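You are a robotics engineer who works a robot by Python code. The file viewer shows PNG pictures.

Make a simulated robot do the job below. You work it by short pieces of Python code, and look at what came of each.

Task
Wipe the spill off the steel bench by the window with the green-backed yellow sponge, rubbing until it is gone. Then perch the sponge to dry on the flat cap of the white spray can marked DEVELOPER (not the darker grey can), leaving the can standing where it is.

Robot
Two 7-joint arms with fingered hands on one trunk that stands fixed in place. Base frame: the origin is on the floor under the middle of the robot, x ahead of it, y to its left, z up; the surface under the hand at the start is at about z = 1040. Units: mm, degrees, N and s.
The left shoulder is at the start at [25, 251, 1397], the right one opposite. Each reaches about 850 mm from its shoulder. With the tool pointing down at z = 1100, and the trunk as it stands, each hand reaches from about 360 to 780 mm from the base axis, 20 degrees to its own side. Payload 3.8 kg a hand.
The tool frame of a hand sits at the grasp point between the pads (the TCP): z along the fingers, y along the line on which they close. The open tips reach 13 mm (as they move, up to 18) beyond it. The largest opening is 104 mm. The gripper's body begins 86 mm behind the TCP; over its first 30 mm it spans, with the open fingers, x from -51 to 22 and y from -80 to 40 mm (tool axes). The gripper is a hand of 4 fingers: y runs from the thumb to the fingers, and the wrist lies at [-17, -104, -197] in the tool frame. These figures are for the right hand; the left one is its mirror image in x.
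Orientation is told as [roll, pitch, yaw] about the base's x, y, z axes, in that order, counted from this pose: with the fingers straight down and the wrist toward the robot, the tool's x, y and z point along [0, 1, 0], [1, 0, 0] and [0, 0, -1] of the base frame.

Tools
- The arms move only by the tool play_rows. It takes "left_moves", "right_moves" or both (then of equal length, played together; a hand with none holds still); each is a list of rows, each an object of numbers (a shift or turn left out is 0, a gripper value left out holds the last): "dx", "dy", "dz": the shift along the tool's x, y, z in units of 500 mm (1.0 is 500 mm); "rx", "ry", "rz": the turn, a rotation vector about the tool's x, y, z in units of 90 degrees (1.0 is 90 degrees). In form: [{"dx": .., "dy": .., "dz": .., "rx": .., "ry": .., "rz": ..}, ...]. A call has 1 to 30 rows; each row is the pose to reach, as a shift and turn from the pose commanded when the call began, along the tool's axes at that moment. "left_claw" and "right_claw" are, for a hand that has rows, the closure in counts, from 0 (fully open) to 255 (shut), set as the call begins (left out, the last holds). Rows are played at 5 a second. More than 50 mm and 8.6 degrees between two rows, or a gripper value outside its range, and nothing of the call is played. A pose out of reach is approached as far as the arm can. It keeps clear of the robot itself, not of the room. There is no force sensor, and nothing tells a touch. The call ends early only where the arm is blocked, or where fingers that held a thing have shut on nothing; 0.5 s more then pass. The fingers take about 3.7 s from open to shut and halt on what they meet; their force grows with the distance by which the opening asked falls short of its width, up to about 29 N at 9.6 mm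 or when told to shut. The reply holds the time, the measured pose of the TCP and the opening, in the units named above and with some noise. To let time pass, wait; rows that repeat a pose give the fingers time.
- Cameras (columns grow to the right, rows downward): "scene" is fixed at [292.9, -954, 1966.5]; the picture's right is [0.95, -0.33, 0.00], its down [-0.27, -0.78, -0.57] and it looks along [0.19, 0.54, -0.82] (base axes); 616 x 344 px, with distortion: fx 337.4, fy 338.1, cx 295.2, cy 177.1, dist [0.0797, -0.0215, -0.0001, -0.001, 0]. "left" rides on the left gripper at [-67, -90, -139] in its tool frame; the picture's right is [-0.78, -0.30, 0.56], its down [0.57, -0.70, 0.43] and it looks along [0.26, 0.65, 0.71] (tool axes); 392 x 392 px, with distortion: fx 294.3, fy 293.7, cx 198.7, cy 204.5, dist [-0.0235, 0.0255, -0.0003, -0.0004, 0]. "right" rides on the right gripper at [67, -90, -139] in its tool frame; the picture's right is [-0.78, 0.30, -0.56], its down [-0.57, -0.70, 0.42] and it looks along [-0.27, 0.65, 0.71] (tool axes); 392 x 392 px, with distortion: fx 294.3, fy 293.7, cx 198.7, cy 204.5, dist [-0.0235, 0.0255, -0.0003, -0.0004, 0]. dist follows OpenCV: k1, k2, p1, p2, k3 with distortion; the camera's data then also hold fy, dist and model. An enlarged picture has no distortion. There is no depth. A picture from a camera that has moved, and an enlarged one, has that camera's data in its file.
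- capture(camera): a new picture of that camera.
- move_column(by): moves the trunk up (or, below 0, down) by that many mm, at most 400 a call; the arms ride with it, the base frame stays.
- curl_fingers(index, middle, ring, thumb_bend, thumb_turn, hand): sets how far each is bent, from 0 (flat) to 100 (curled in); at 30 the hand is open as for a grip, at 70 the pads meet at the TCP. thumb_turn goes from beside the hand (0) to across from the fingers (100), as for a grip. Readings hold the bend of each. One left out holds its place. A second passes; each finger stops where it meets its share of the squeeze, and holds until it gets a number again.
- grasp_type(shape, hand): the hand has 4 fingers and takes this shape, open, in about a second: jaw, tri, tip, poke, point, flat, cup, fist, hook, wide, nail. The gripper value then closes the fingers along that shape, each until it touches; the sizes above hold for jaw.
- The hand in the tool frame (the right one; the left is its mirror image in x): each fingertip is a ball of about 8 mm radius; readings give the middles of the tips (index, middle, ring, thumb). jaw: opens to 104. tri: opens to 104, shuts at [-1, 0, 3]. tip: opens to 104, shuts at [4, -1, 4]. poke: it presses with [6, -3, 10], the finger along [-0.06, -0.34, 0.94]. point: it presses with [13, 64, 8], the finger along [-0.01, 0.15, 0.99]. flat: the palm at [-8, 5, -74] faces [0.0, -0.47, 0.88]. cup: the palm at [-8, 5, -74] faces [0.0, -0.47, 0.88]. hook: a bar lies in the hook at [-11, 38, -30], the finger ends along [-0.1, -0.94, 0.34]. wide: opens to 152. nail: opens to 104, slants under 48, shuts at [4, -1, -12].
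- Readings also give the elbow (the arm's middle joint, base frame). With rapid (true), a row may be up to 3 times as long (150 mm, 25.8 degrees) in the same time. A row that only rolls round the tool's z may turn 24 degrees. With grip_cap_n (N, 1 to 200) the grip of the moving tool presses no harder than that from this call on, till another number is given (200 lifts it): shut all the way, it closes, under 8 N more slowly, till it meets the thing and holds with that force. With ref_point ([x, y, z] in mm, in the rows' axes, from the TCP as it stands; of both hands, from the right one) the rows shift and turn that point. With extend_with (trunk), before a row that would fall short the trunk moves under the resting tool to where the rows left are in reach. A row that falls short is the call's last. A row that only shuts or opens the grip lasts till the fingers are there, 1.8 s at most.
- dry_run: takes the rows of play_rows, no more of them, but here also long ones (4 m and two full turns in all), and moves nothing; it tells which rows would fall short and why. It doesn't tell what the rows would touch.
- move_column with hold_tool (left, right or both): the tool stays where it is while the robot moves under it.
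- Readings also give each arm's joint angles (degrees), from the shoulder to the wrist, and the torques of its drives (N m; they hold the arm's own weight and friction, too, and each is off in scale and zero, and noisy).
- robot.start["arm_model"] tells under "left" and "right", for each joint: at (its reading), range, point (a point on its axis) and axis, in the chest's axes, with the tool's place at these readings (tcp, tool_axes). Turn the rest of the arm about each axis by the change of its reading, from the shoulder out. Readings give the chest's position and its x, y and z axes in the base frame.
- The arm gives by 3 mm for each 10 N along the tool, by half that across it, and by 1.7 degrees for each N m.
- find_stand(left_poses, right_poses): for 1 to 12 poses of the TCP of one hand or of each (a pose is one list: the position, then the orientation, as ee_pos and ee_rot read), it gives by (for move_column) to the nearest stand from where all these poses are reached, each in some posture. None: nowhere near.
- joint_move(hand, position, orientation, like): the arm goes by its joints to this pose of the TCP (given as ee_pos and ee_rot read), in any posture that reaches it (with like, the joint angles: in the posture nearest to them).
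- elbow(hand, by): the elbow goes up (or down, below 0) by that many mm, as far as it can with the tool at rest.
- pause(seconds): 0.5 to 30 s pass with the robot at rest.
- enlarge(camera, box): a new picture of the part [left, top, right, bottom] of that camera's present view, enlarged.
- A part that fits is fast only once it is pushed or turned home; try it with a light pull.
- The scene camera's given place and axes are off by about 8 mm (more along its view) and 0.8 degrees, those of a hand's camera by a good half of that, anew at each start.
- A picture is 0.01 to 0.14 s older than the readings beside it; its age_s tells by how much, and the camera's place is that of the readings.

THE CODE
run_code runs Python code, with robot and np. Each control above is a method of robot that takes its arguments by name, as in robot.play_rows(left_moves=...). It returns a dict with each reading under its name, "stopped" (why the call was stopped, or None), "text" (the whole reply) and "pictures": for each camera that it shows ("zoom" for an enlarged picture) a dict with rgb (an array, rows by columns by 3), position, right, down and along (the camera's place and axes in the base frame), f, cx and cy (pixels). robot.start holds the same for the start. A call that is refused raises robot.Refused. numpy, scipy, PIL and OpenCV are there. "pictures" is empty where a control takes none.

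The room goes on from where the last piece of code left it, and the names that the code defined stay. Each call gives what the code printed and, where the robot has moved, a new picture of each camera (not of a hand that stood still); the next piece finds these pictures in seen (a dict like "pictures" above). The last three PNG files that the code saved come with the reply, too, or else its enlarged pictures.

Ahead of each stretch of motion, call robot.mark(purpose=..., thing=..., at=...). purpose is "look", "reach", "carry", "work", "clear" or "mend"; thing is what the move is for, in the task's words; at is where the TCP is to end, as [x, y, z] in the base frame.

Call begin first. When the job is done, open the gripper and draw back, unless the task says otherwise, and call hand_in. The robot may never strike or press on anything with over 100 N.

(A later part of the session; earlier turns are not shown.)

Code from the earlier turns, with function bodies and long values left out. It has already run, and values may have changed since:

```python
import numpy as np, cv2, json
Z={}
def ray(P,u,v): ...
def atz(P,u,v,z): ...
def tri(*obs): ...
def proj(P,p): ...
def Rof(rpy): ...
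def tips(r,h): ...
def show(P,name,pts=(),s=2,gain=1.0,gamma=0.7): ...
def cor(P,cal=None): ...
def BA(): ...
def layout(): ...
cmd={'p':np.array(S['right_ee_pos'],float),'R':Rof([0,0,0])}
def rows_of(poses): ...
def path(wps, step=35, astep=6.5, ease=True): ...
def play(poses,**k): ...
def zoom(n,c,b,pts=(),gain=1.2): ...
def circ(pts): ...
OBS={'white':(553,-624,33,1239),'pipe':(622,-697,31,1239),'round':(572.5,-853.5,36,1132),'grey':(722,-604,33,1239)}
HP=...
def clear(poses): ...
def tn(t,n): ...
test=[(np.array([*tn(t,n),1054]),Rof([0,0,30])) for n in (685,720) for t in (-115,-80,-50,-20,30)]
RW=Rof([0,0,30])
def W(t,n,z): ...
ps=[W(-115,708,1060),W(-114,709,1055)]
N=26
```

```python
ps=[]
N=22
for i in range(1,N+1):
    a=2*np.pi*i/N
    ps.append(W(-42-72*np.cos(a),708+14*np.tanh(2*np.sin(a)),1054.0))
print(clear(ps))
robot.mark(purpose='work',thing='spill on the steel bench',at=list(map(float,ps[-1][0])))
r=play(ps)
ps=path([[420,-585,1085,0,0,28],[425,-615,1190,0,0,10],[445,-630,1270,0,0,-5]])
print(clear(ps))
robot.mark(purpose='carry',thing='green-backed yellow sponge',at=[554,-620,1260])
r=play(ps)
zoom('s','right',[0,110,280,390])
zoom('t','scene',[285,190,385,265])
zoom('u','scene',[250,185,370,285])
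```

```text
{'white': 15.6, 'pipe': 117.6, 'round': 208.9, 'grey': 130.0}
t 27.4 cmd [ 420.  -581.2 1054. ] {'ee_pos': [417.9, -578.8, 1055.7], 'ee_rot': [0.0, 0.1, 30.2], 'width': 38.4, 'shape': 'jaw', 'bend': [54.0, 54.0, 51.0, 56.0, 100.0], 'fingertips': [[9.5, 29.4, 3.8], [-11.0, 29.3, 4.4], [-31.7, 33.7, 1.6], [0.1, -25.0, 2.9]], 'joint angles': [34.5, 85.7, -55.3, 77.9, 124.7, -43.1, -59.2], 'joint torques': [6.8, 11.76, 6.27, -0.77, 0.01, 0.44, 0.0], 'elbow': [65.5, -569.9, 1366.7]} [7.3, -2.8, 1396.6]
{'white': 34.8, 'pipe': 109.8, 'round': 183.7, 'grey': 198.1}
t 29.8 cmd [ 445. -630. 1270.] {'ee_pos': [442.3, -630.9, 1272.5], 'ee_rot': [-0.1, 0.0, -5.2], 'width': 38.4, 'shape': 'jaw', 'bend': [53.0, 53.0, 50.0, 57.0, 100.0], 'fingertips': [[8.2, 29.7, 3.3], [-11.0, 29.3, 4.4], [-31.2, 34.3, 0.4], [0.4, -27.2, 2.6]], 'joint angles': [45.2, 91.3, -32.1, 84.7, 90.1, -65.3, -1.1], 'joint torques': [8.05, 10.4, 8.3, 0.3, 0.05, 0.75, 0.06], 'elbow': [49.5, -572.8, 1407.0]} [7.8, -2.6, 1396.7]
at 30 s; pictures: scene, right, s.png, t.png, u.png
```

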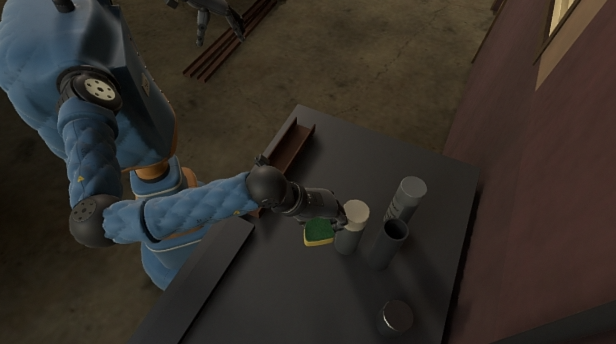

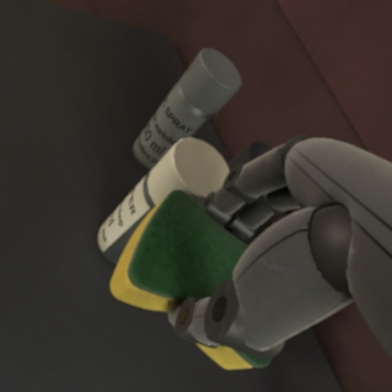

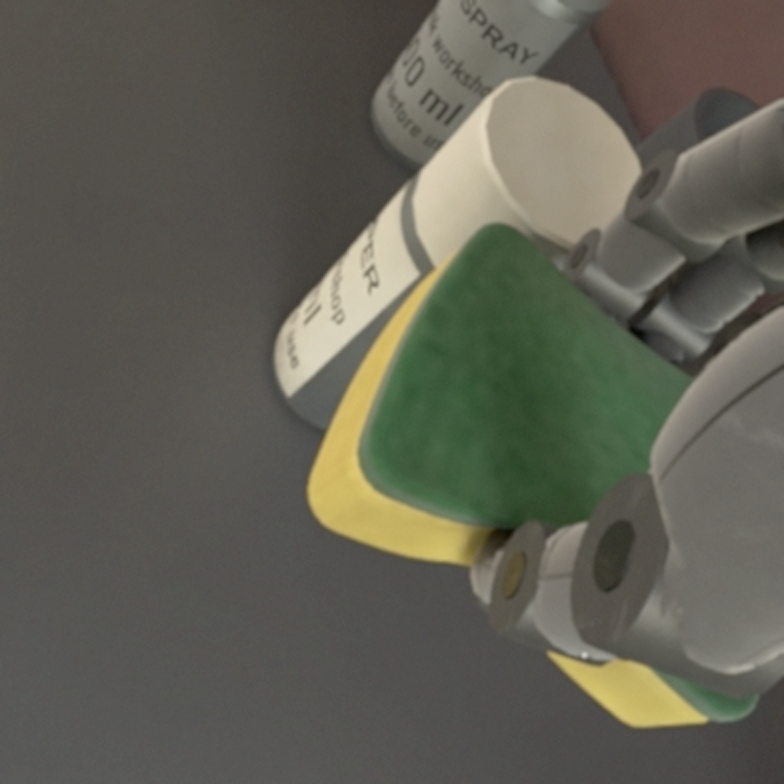

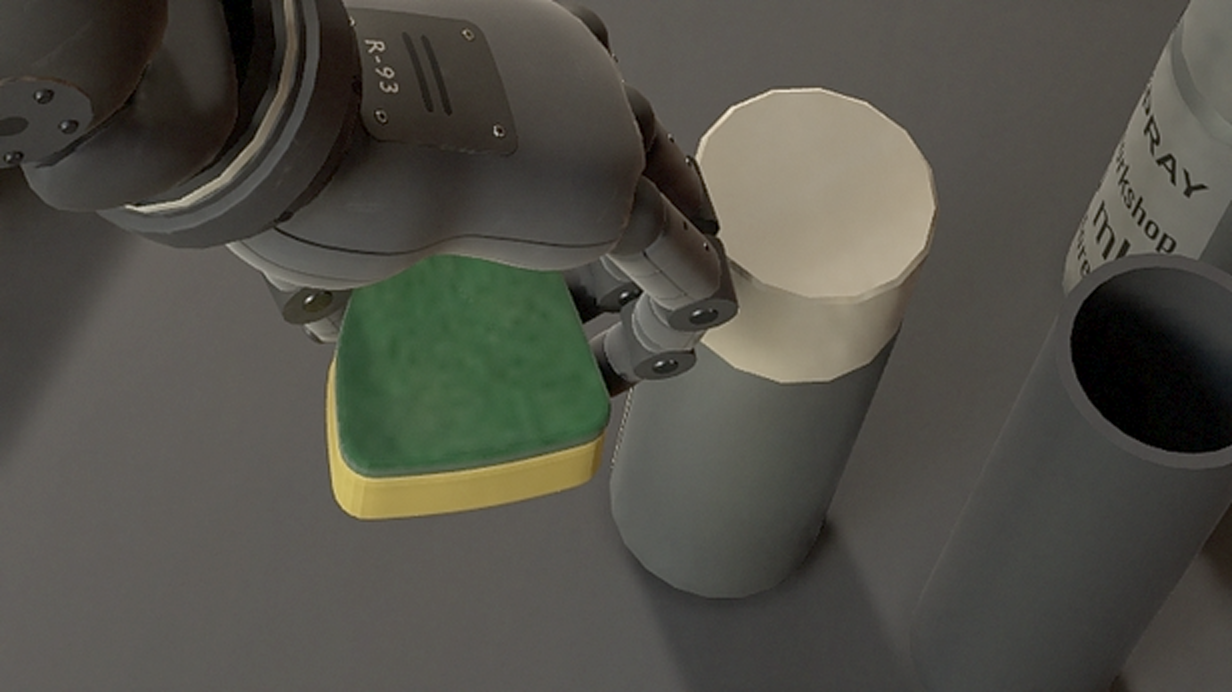

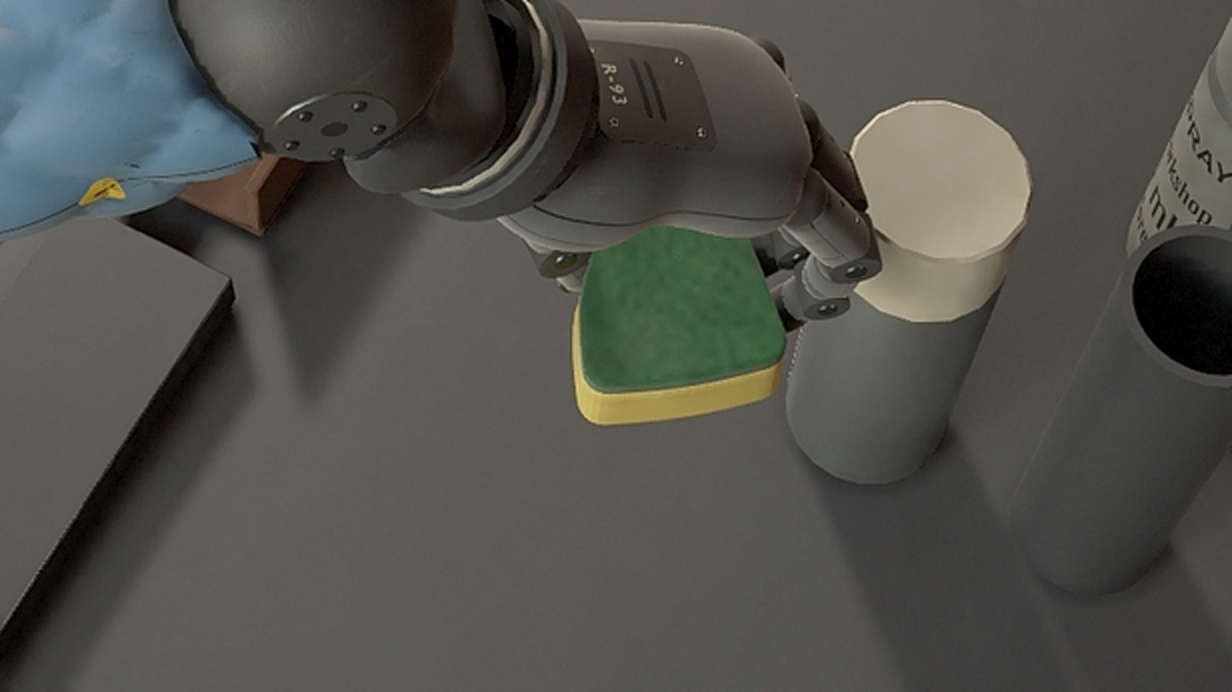

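```python
outline=[(x,y,1040) for x,y in [(491,-477),(464,-482),(440,-528),(437,-558),(453,-574),(483,-574),(502,-560),(518,-539),(529,-540),(518,-508),(510,-492)]]
zoom('v','right',[0,210,180,390],outline,gain=2)
p=np.array(r['right_ee_pos']);R=Rof(r['right_ee_rot'])
T=lambda q:(R.T@(q-p)).round(1)
Ss,St=cor(Z['s']),cor(Z['t'])
ztop=p[2]+7
print('hand cam top',[T(atz(Ss,u/2,v/2,ztop)) for u,v in [(492,212),(345,478),(762,722)]])
print('scene top',[T(atz(St,u/2,v/2,ztop)) for u,v in [(343,482),(618,432)]])
print('hand cam bottom',[T(atz(Ss,u/2,v/2,p[2]-21)) for u,v in [(318,522),(470,563),(635,727)]])
print('scene bottom',[T(atz(St,u/2,v/2,p[2]-21)) for u,v in [(355,519),(590,480)]])
q,e=tri((Ss,635/2,727/2),(St,343/2,511/2));print(T(q),e)
q,e=tri((Ss,748/2,714/2),(St,355/2,471/2));print(T(q),e)
print('cap',circ([atz(Ss,u/2,v/2,1238.5) for u,v in [(487,125),(497,88),(528,76),(570,87),(612,120),(640,160),(530,222),(497,175)]]))
print('cap',circ([atz(St,u/2,v/2,1238.5) for u,v in [(705,135),(740,103),(790,88),(860,100),(905,130),(934,200),(920,255),(860,296),(790,293),(740,268)]]))
```

```text
hand cam top [array([39.5, 34.9, -7.1]), array([ 39.8, -31.8,  -7.1]), array([-55.9, -30. ,  -6.9])]
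scene top [array([-50.8, -34.7,  -6.9]), array([-53.1,  31.4,  -6.9])]
hand cam bottom [array([ 34.3, -30.5,  20.9]), array([  2., -22.,  21.]), array([-47.5, -33.7,  21.1])]
scene bottom [array([-49. , -30.4,  21.1]), array([-52. ,  27.7,  21.1])]
[-46.9 -33.4  20.3] [0.6, 0.6]
[-49.8 -31.4  -9.4] [0.3, 0.3]
cap (array([ 554.4, -625.3]), np.float64(31.9))
cap (array([ 554.6, -623. ]), np.float64(31.5))
at 30 s; pictures: v.png
```

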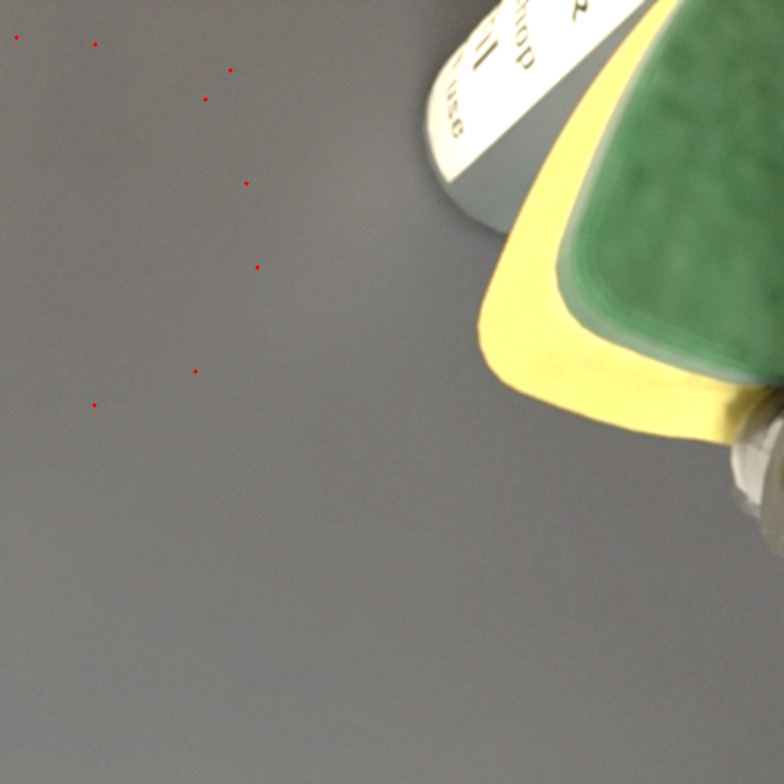

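```python
robot.mark(purpose='carry',thing='green-backed yellow sponge',at=[553.6,-617.5,1258])
r=play(path([[490,-625,1275,0,0,-5],[540,-619,1272,0,0,-5],[554,-617.7,1263,0,0,-5]],step=28))
zoom('s','right',[60,130,310,380],[[554,-624,1238.5]])
zoom('t','scene',[310,175,400,255],[[554,-624,1238.5]])
zoom('u','scene',[270,185,370,265],outline)
```

```text
t 32.4 cmd [ 554.  -617.7 1263. ] {'ee_pos': [552.2, -617.3, 1265.2], 'ee_rot': [-0.2, 0.0, -5.1], 'width': 40.0, 'shape': 'jaw', 'bend': [53.0, 53.0, 50.0, 57.0, 100.0], 'fingertips': [[9.8, 30.0, 4.8], [-11.0, 29.3, 4.4], [-31.2, 34.3, 0.4], [0.6, -27.0, 3.0]], 'joint angles': [67.5, 63.8, -34.6, 61.6, 67.5, -77.1, -7.6], 'joint torques': [13.73, 5.59, 6.02, 3.07, 0.16, 0.81, 0.03], 'elbow': [178.2, -532.7, 1355.5]} [9.2, -2.5, 1396.1]
at 32 s; pictures: scene, right, s.png, t.png, u.png
```

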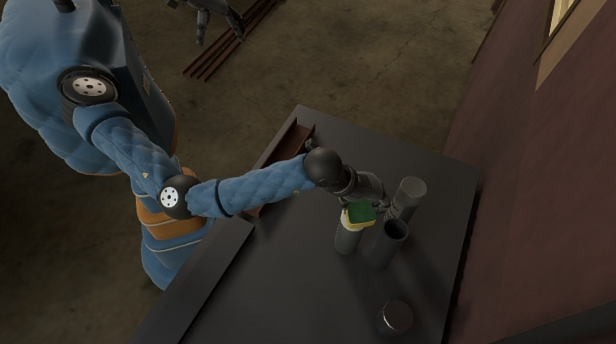

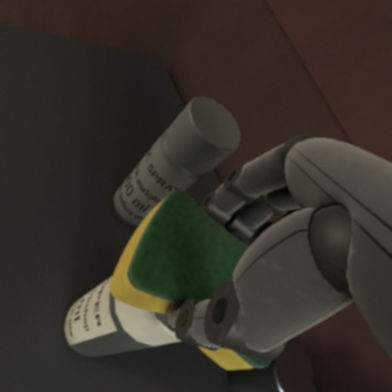

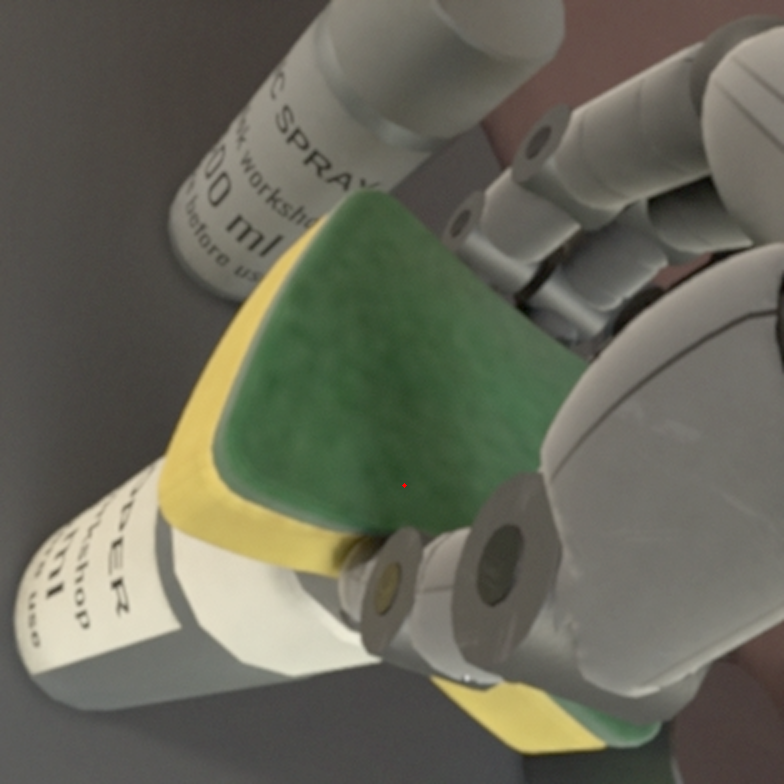

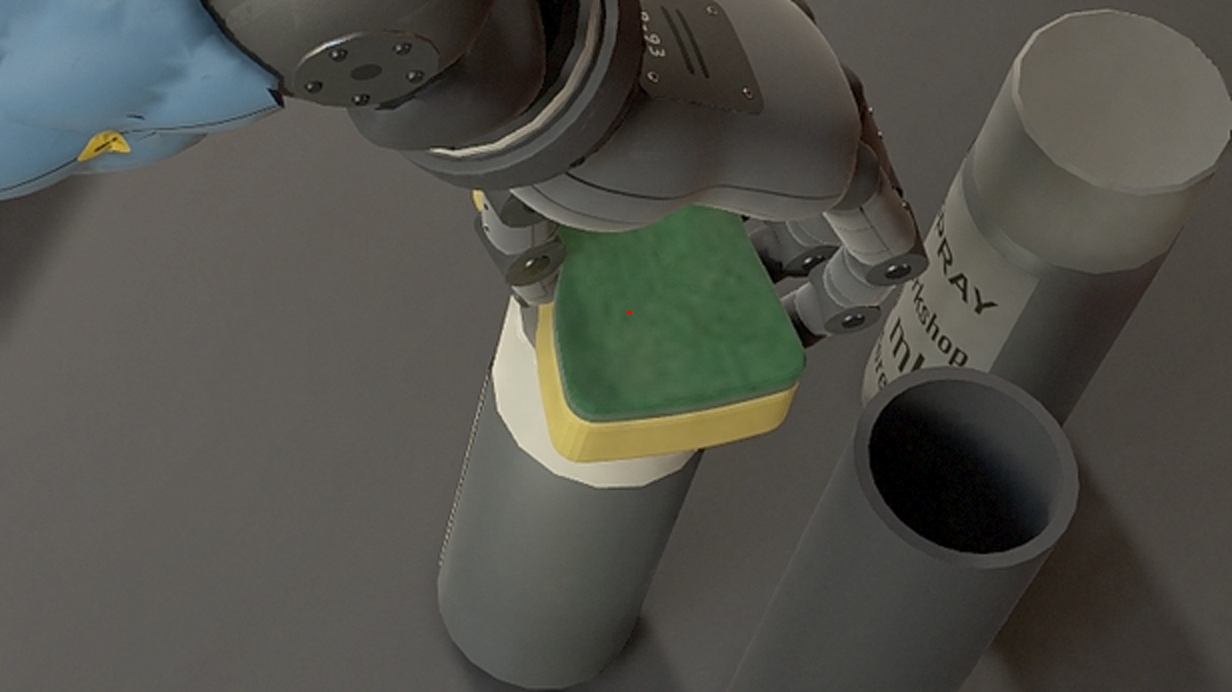

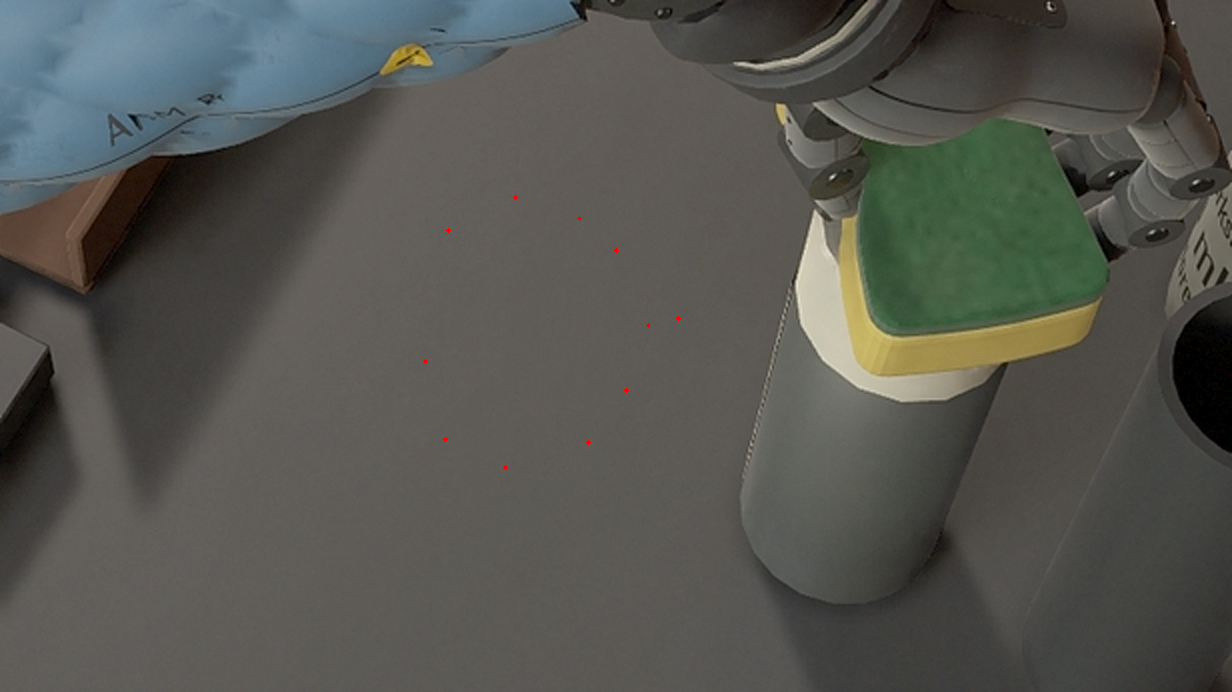

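```python
robot.mark(purpose='carry',thing='green-backed yellow sponge',at=[553.6,-617.5,1258])
r=play([(np.array([554.4,-617.7,1258.5]),cmd['R']),(np.array([554.5,-617.7,1256]),cmd['R'])])
robot.mark(purpose='clear',thing='green-backed yellow sponge',at=[553.6,-617.5,1258])
r=play([(cmd['p'],cmd['R'])],right_claw=30)
zoom('s','right',[60,130,310,380],[[554,-624,1238.5]])
zoom('t','scene',[310,175,400,255],[[554,-624,1238.5]])
```

```text
t 33.3 cmd [ 554.5 -617.7 1256. ] {'ee_pos': [553.3, -619.0, 1260.0], 'ee_rot': [-0.2, 0.0, -5.1], 'width': 39.3, 'shape': 'jaw', 'bend': [53.0, 53.0, 50.0, 57.0, 100.0], 'fingertips': [[9.8, 30.0, 4.8], [-11.0, 29.3, 4.4], [-31.2, 34.3, 0.4], [0.6, -27.0, 3.0]], 'joint angles': [66.7, 63.7, -34.5, 61.2, 67.6, -76.2, -7.9], 'joint torques': [12.68, 5.11, 5.17, 2.33, 0.12, 0.72, -0.01], 'elbow': [177.5, -530.8, 1355.6]} [8.9, -2.1, 1396.1]
t 34.3 cmd [ 554.5 -617.7 1256. ] {'ee_pos': [552.9, -617.4, 1259.8], 'ee_rot': [-0.2, 0.1, -5.1], 'width': 90.8, 'shape': 'jaw', 'bend': [35.0, 34.0, 35.0, 36.0, 98.0], 'fingertips': [[11.5, 52.8, 4.6], [-10.9, 54.4, 4.0], [-34.4, 53.6, 0.7], [-0.4, -54.9, 1.9]], 'joint angles': [66.3, 64.0, -34.5, 61.7, 67.8, -76.1, -7.6], 'joint torques': [12.85, 6.13, 6.18, 3.15, 0.25, 0.89, 0.07], 'elbow': [177.3, -533.7, 1356.4]} [9.1, -2.4, 1396.1]
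at 34 s; pictures: scene, right, s.png, t.png
```

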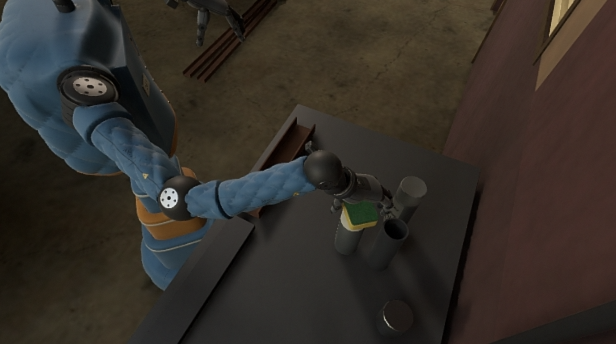

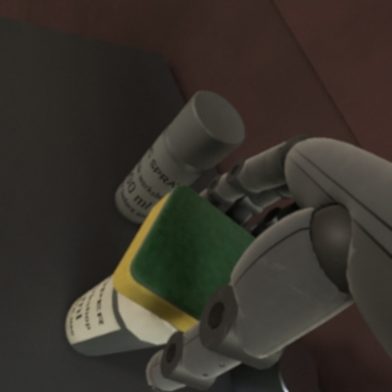

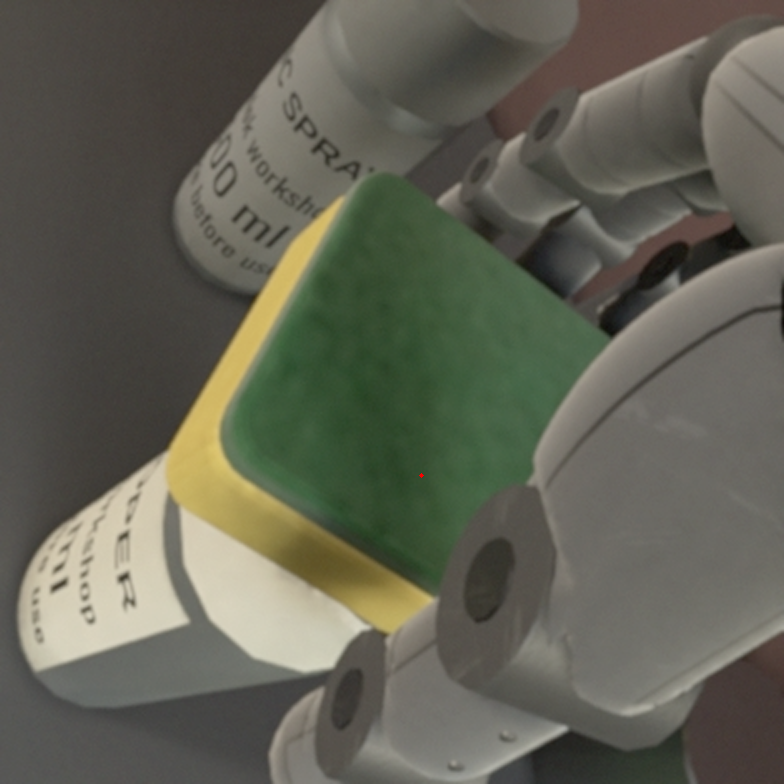

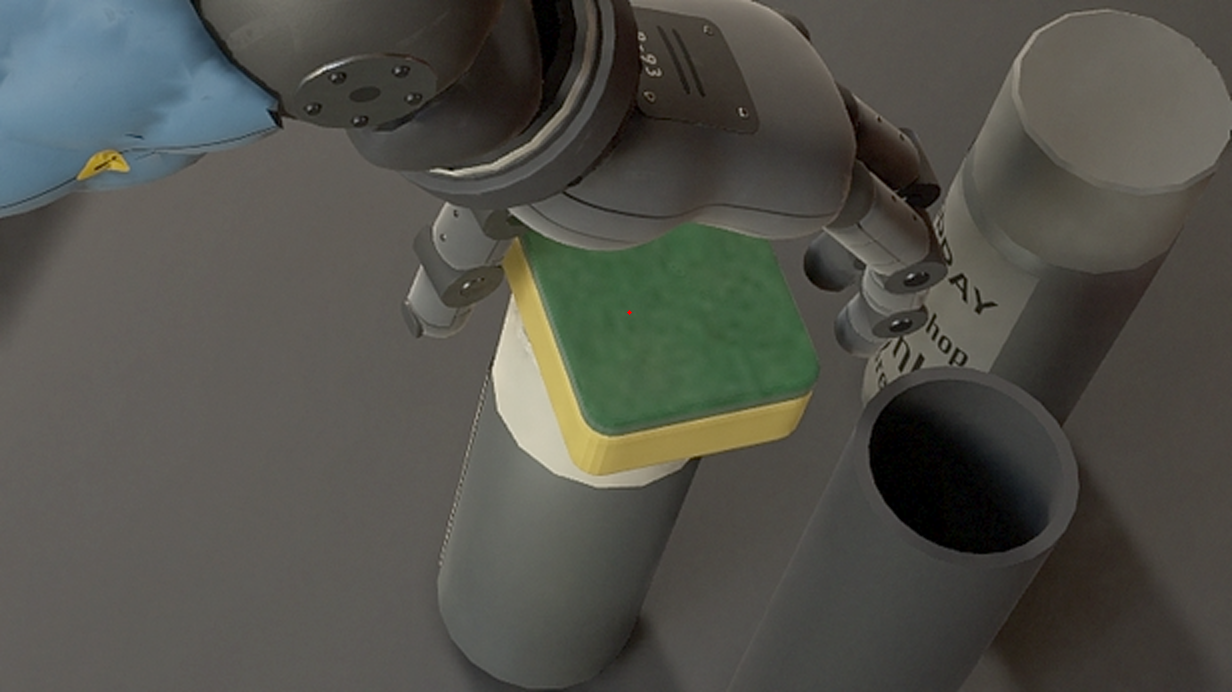

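```python
robot.mark(purpose='clear',thing='green-backed yellow sponge',at=[440,-530,1370])
r=play(path([[554.5,-617.7,1300,0,0,-5],[530,-600,1345,0,0,-5],[440,-530,1370,0,0,-5]],step=32),right_claw=0)
zoom('s','right',[110,130,260,280])
zoom('t','scene',[285,190,385,265],[[554,-624,1267]])
zoom('u','scene',[280,160,450,344])
```

```text
t 36.6 cmd [ 440. -530. 1370.] {'ee_pos': [438.7, -529.2, 1371.5], 'ee_rot': [-0.2, -0.1, -5.1], 'width': 99.6, 'shape': 'jaw', 'bend': [31.0, 30.0, 30.0, 33.0, 98.0], 'fingertips': [[12.3, 56.8, 2.2], [-11.2, 59.5, 4.3], [-35.4, 59.9, -0.2], [0.1, -59.9, 0.6]], 'joint angles': [65.0, 82.0, -29.0, 98.4, 79.4, -90.3, 16.1], 'joint torques': [8.89, 5.39, 6.44, 0.15, -0.03, 0.7, 0.01], 'elbow': [86.8, -568.3, 1395.9]} [8.4, -2.2, 1397.7]
at 37 s; pictures: scene, right, s.png, t.png, u.png
```

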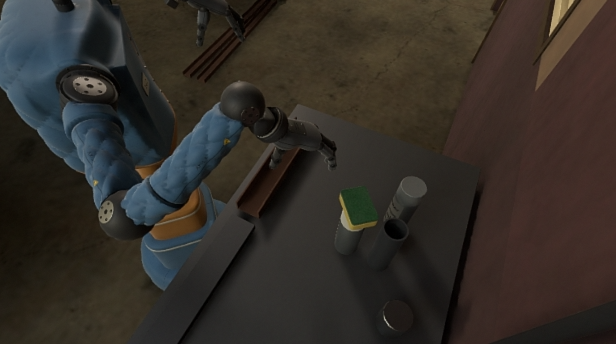

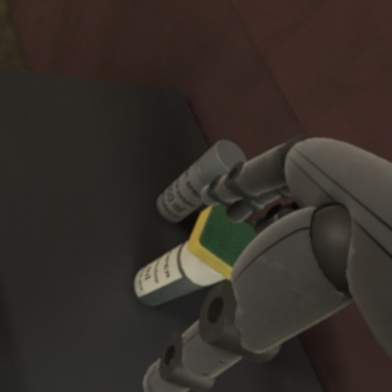

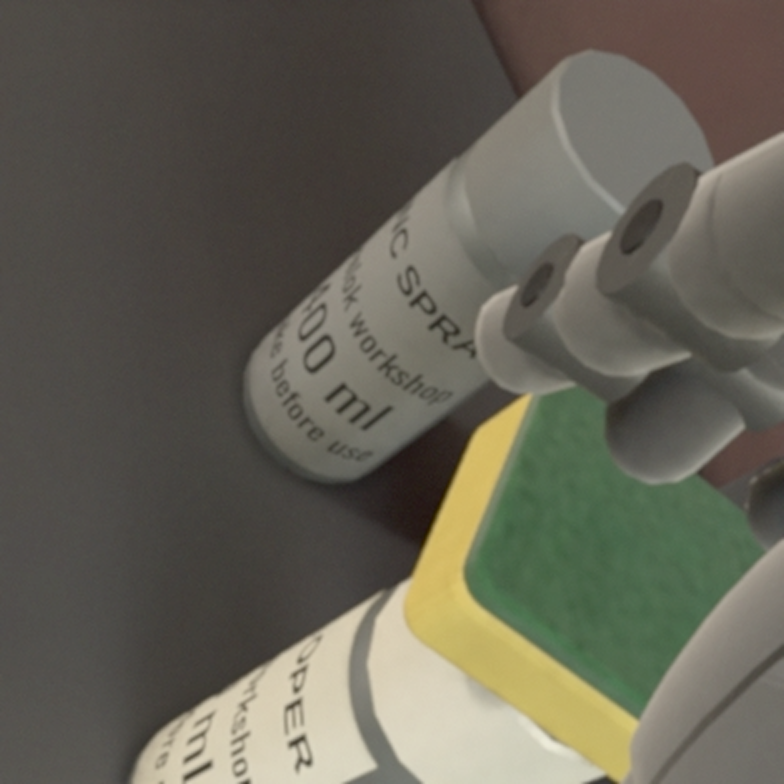

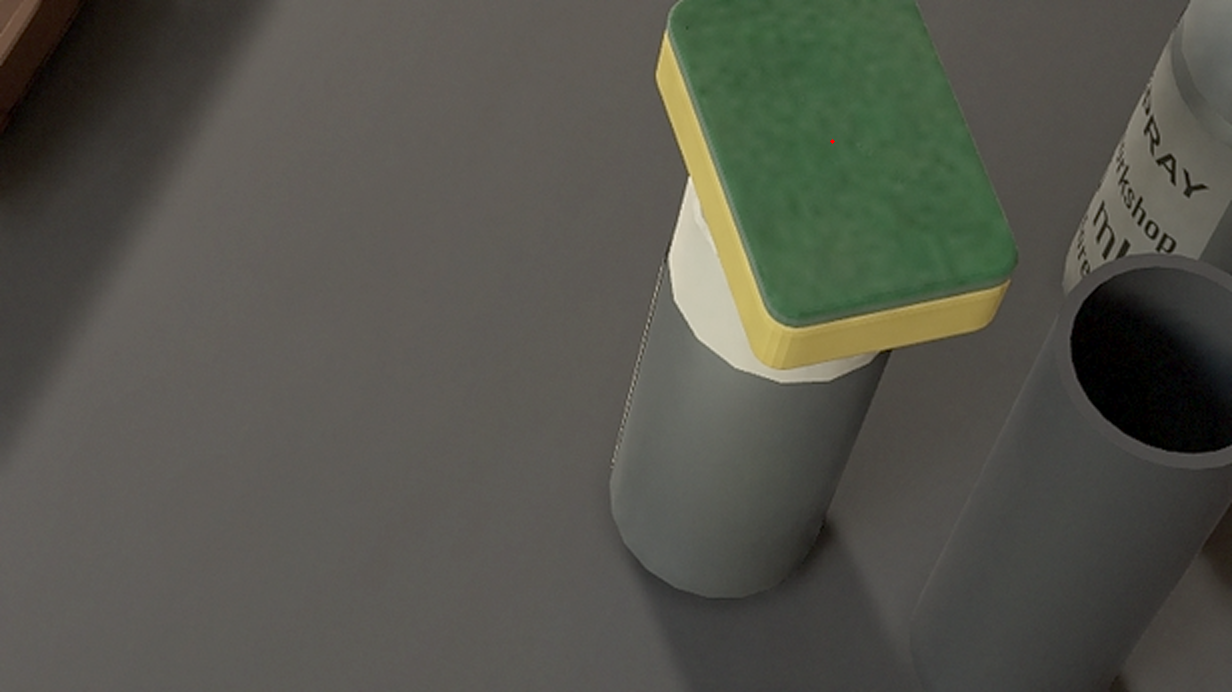

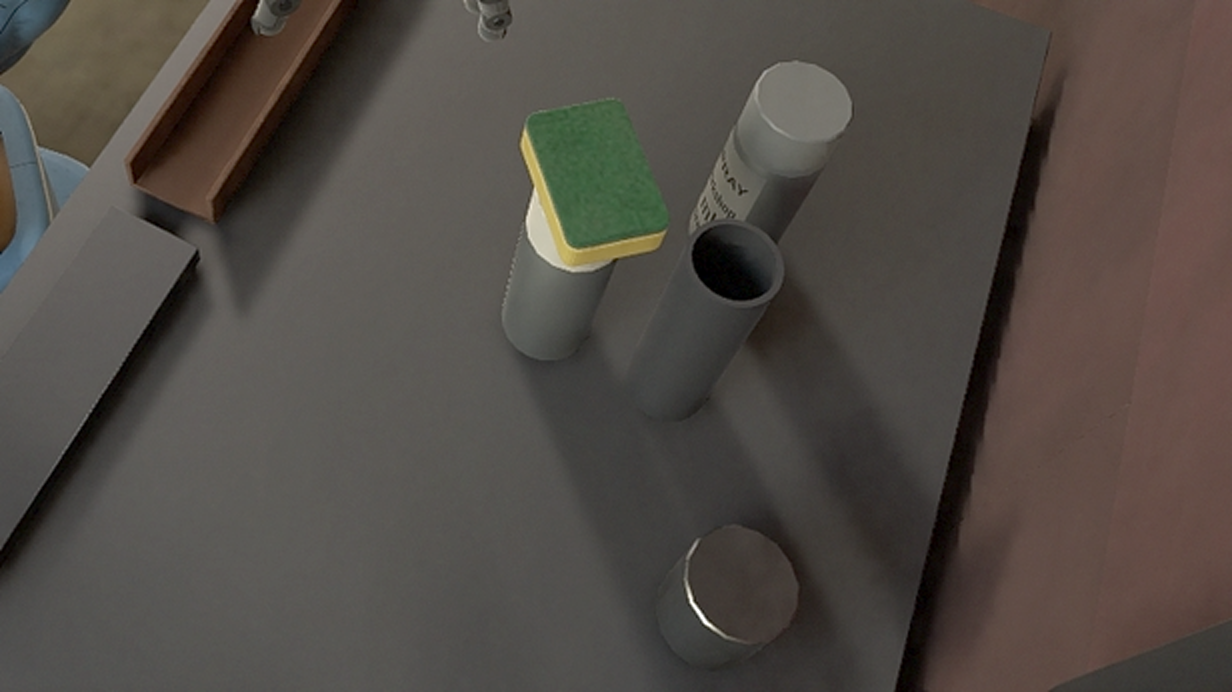

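```python
zoom('t','scene',[310,175,400,255],[[554,-624,1238.5]])
U=cor(Z['u'])
print(np.mean([atz(U,u/2,v/2,1267) for u,v in [(521,114),(620,96),(671,228),(571,251)]],0))
```

```text
[ 555.94870547 -623.18977768 1267.        ]
at 37 s; pictures: t.png
```

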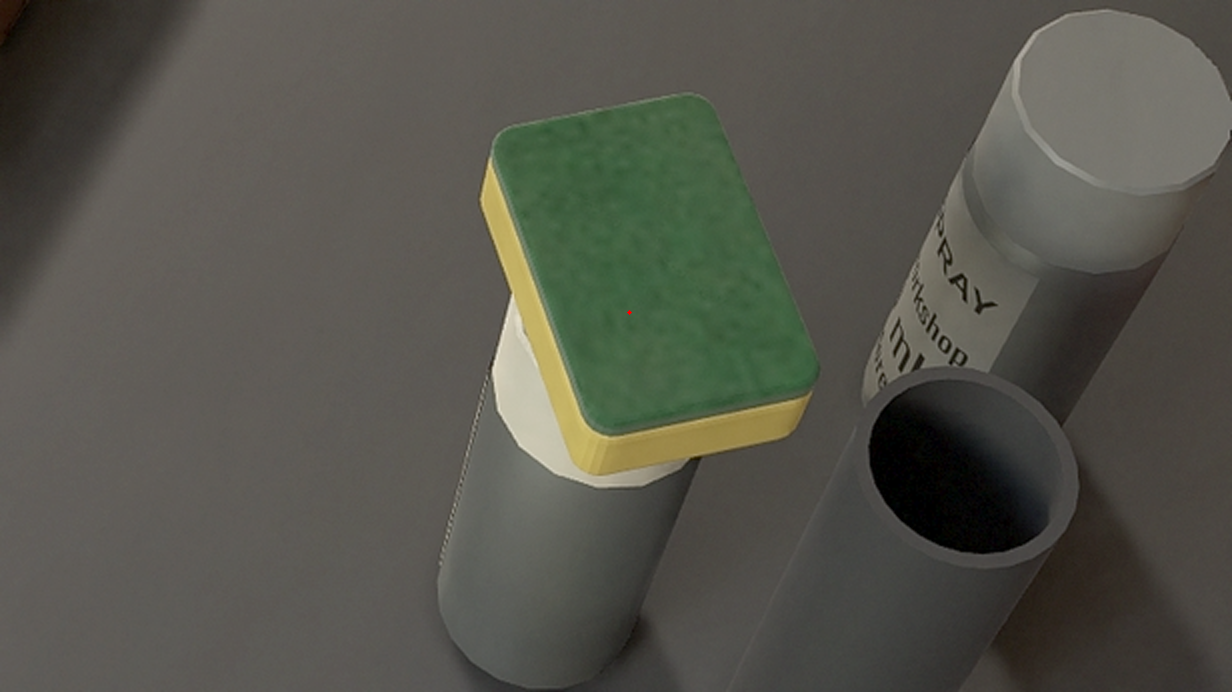

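Request:
hand_in()

```text
Handed in.
```

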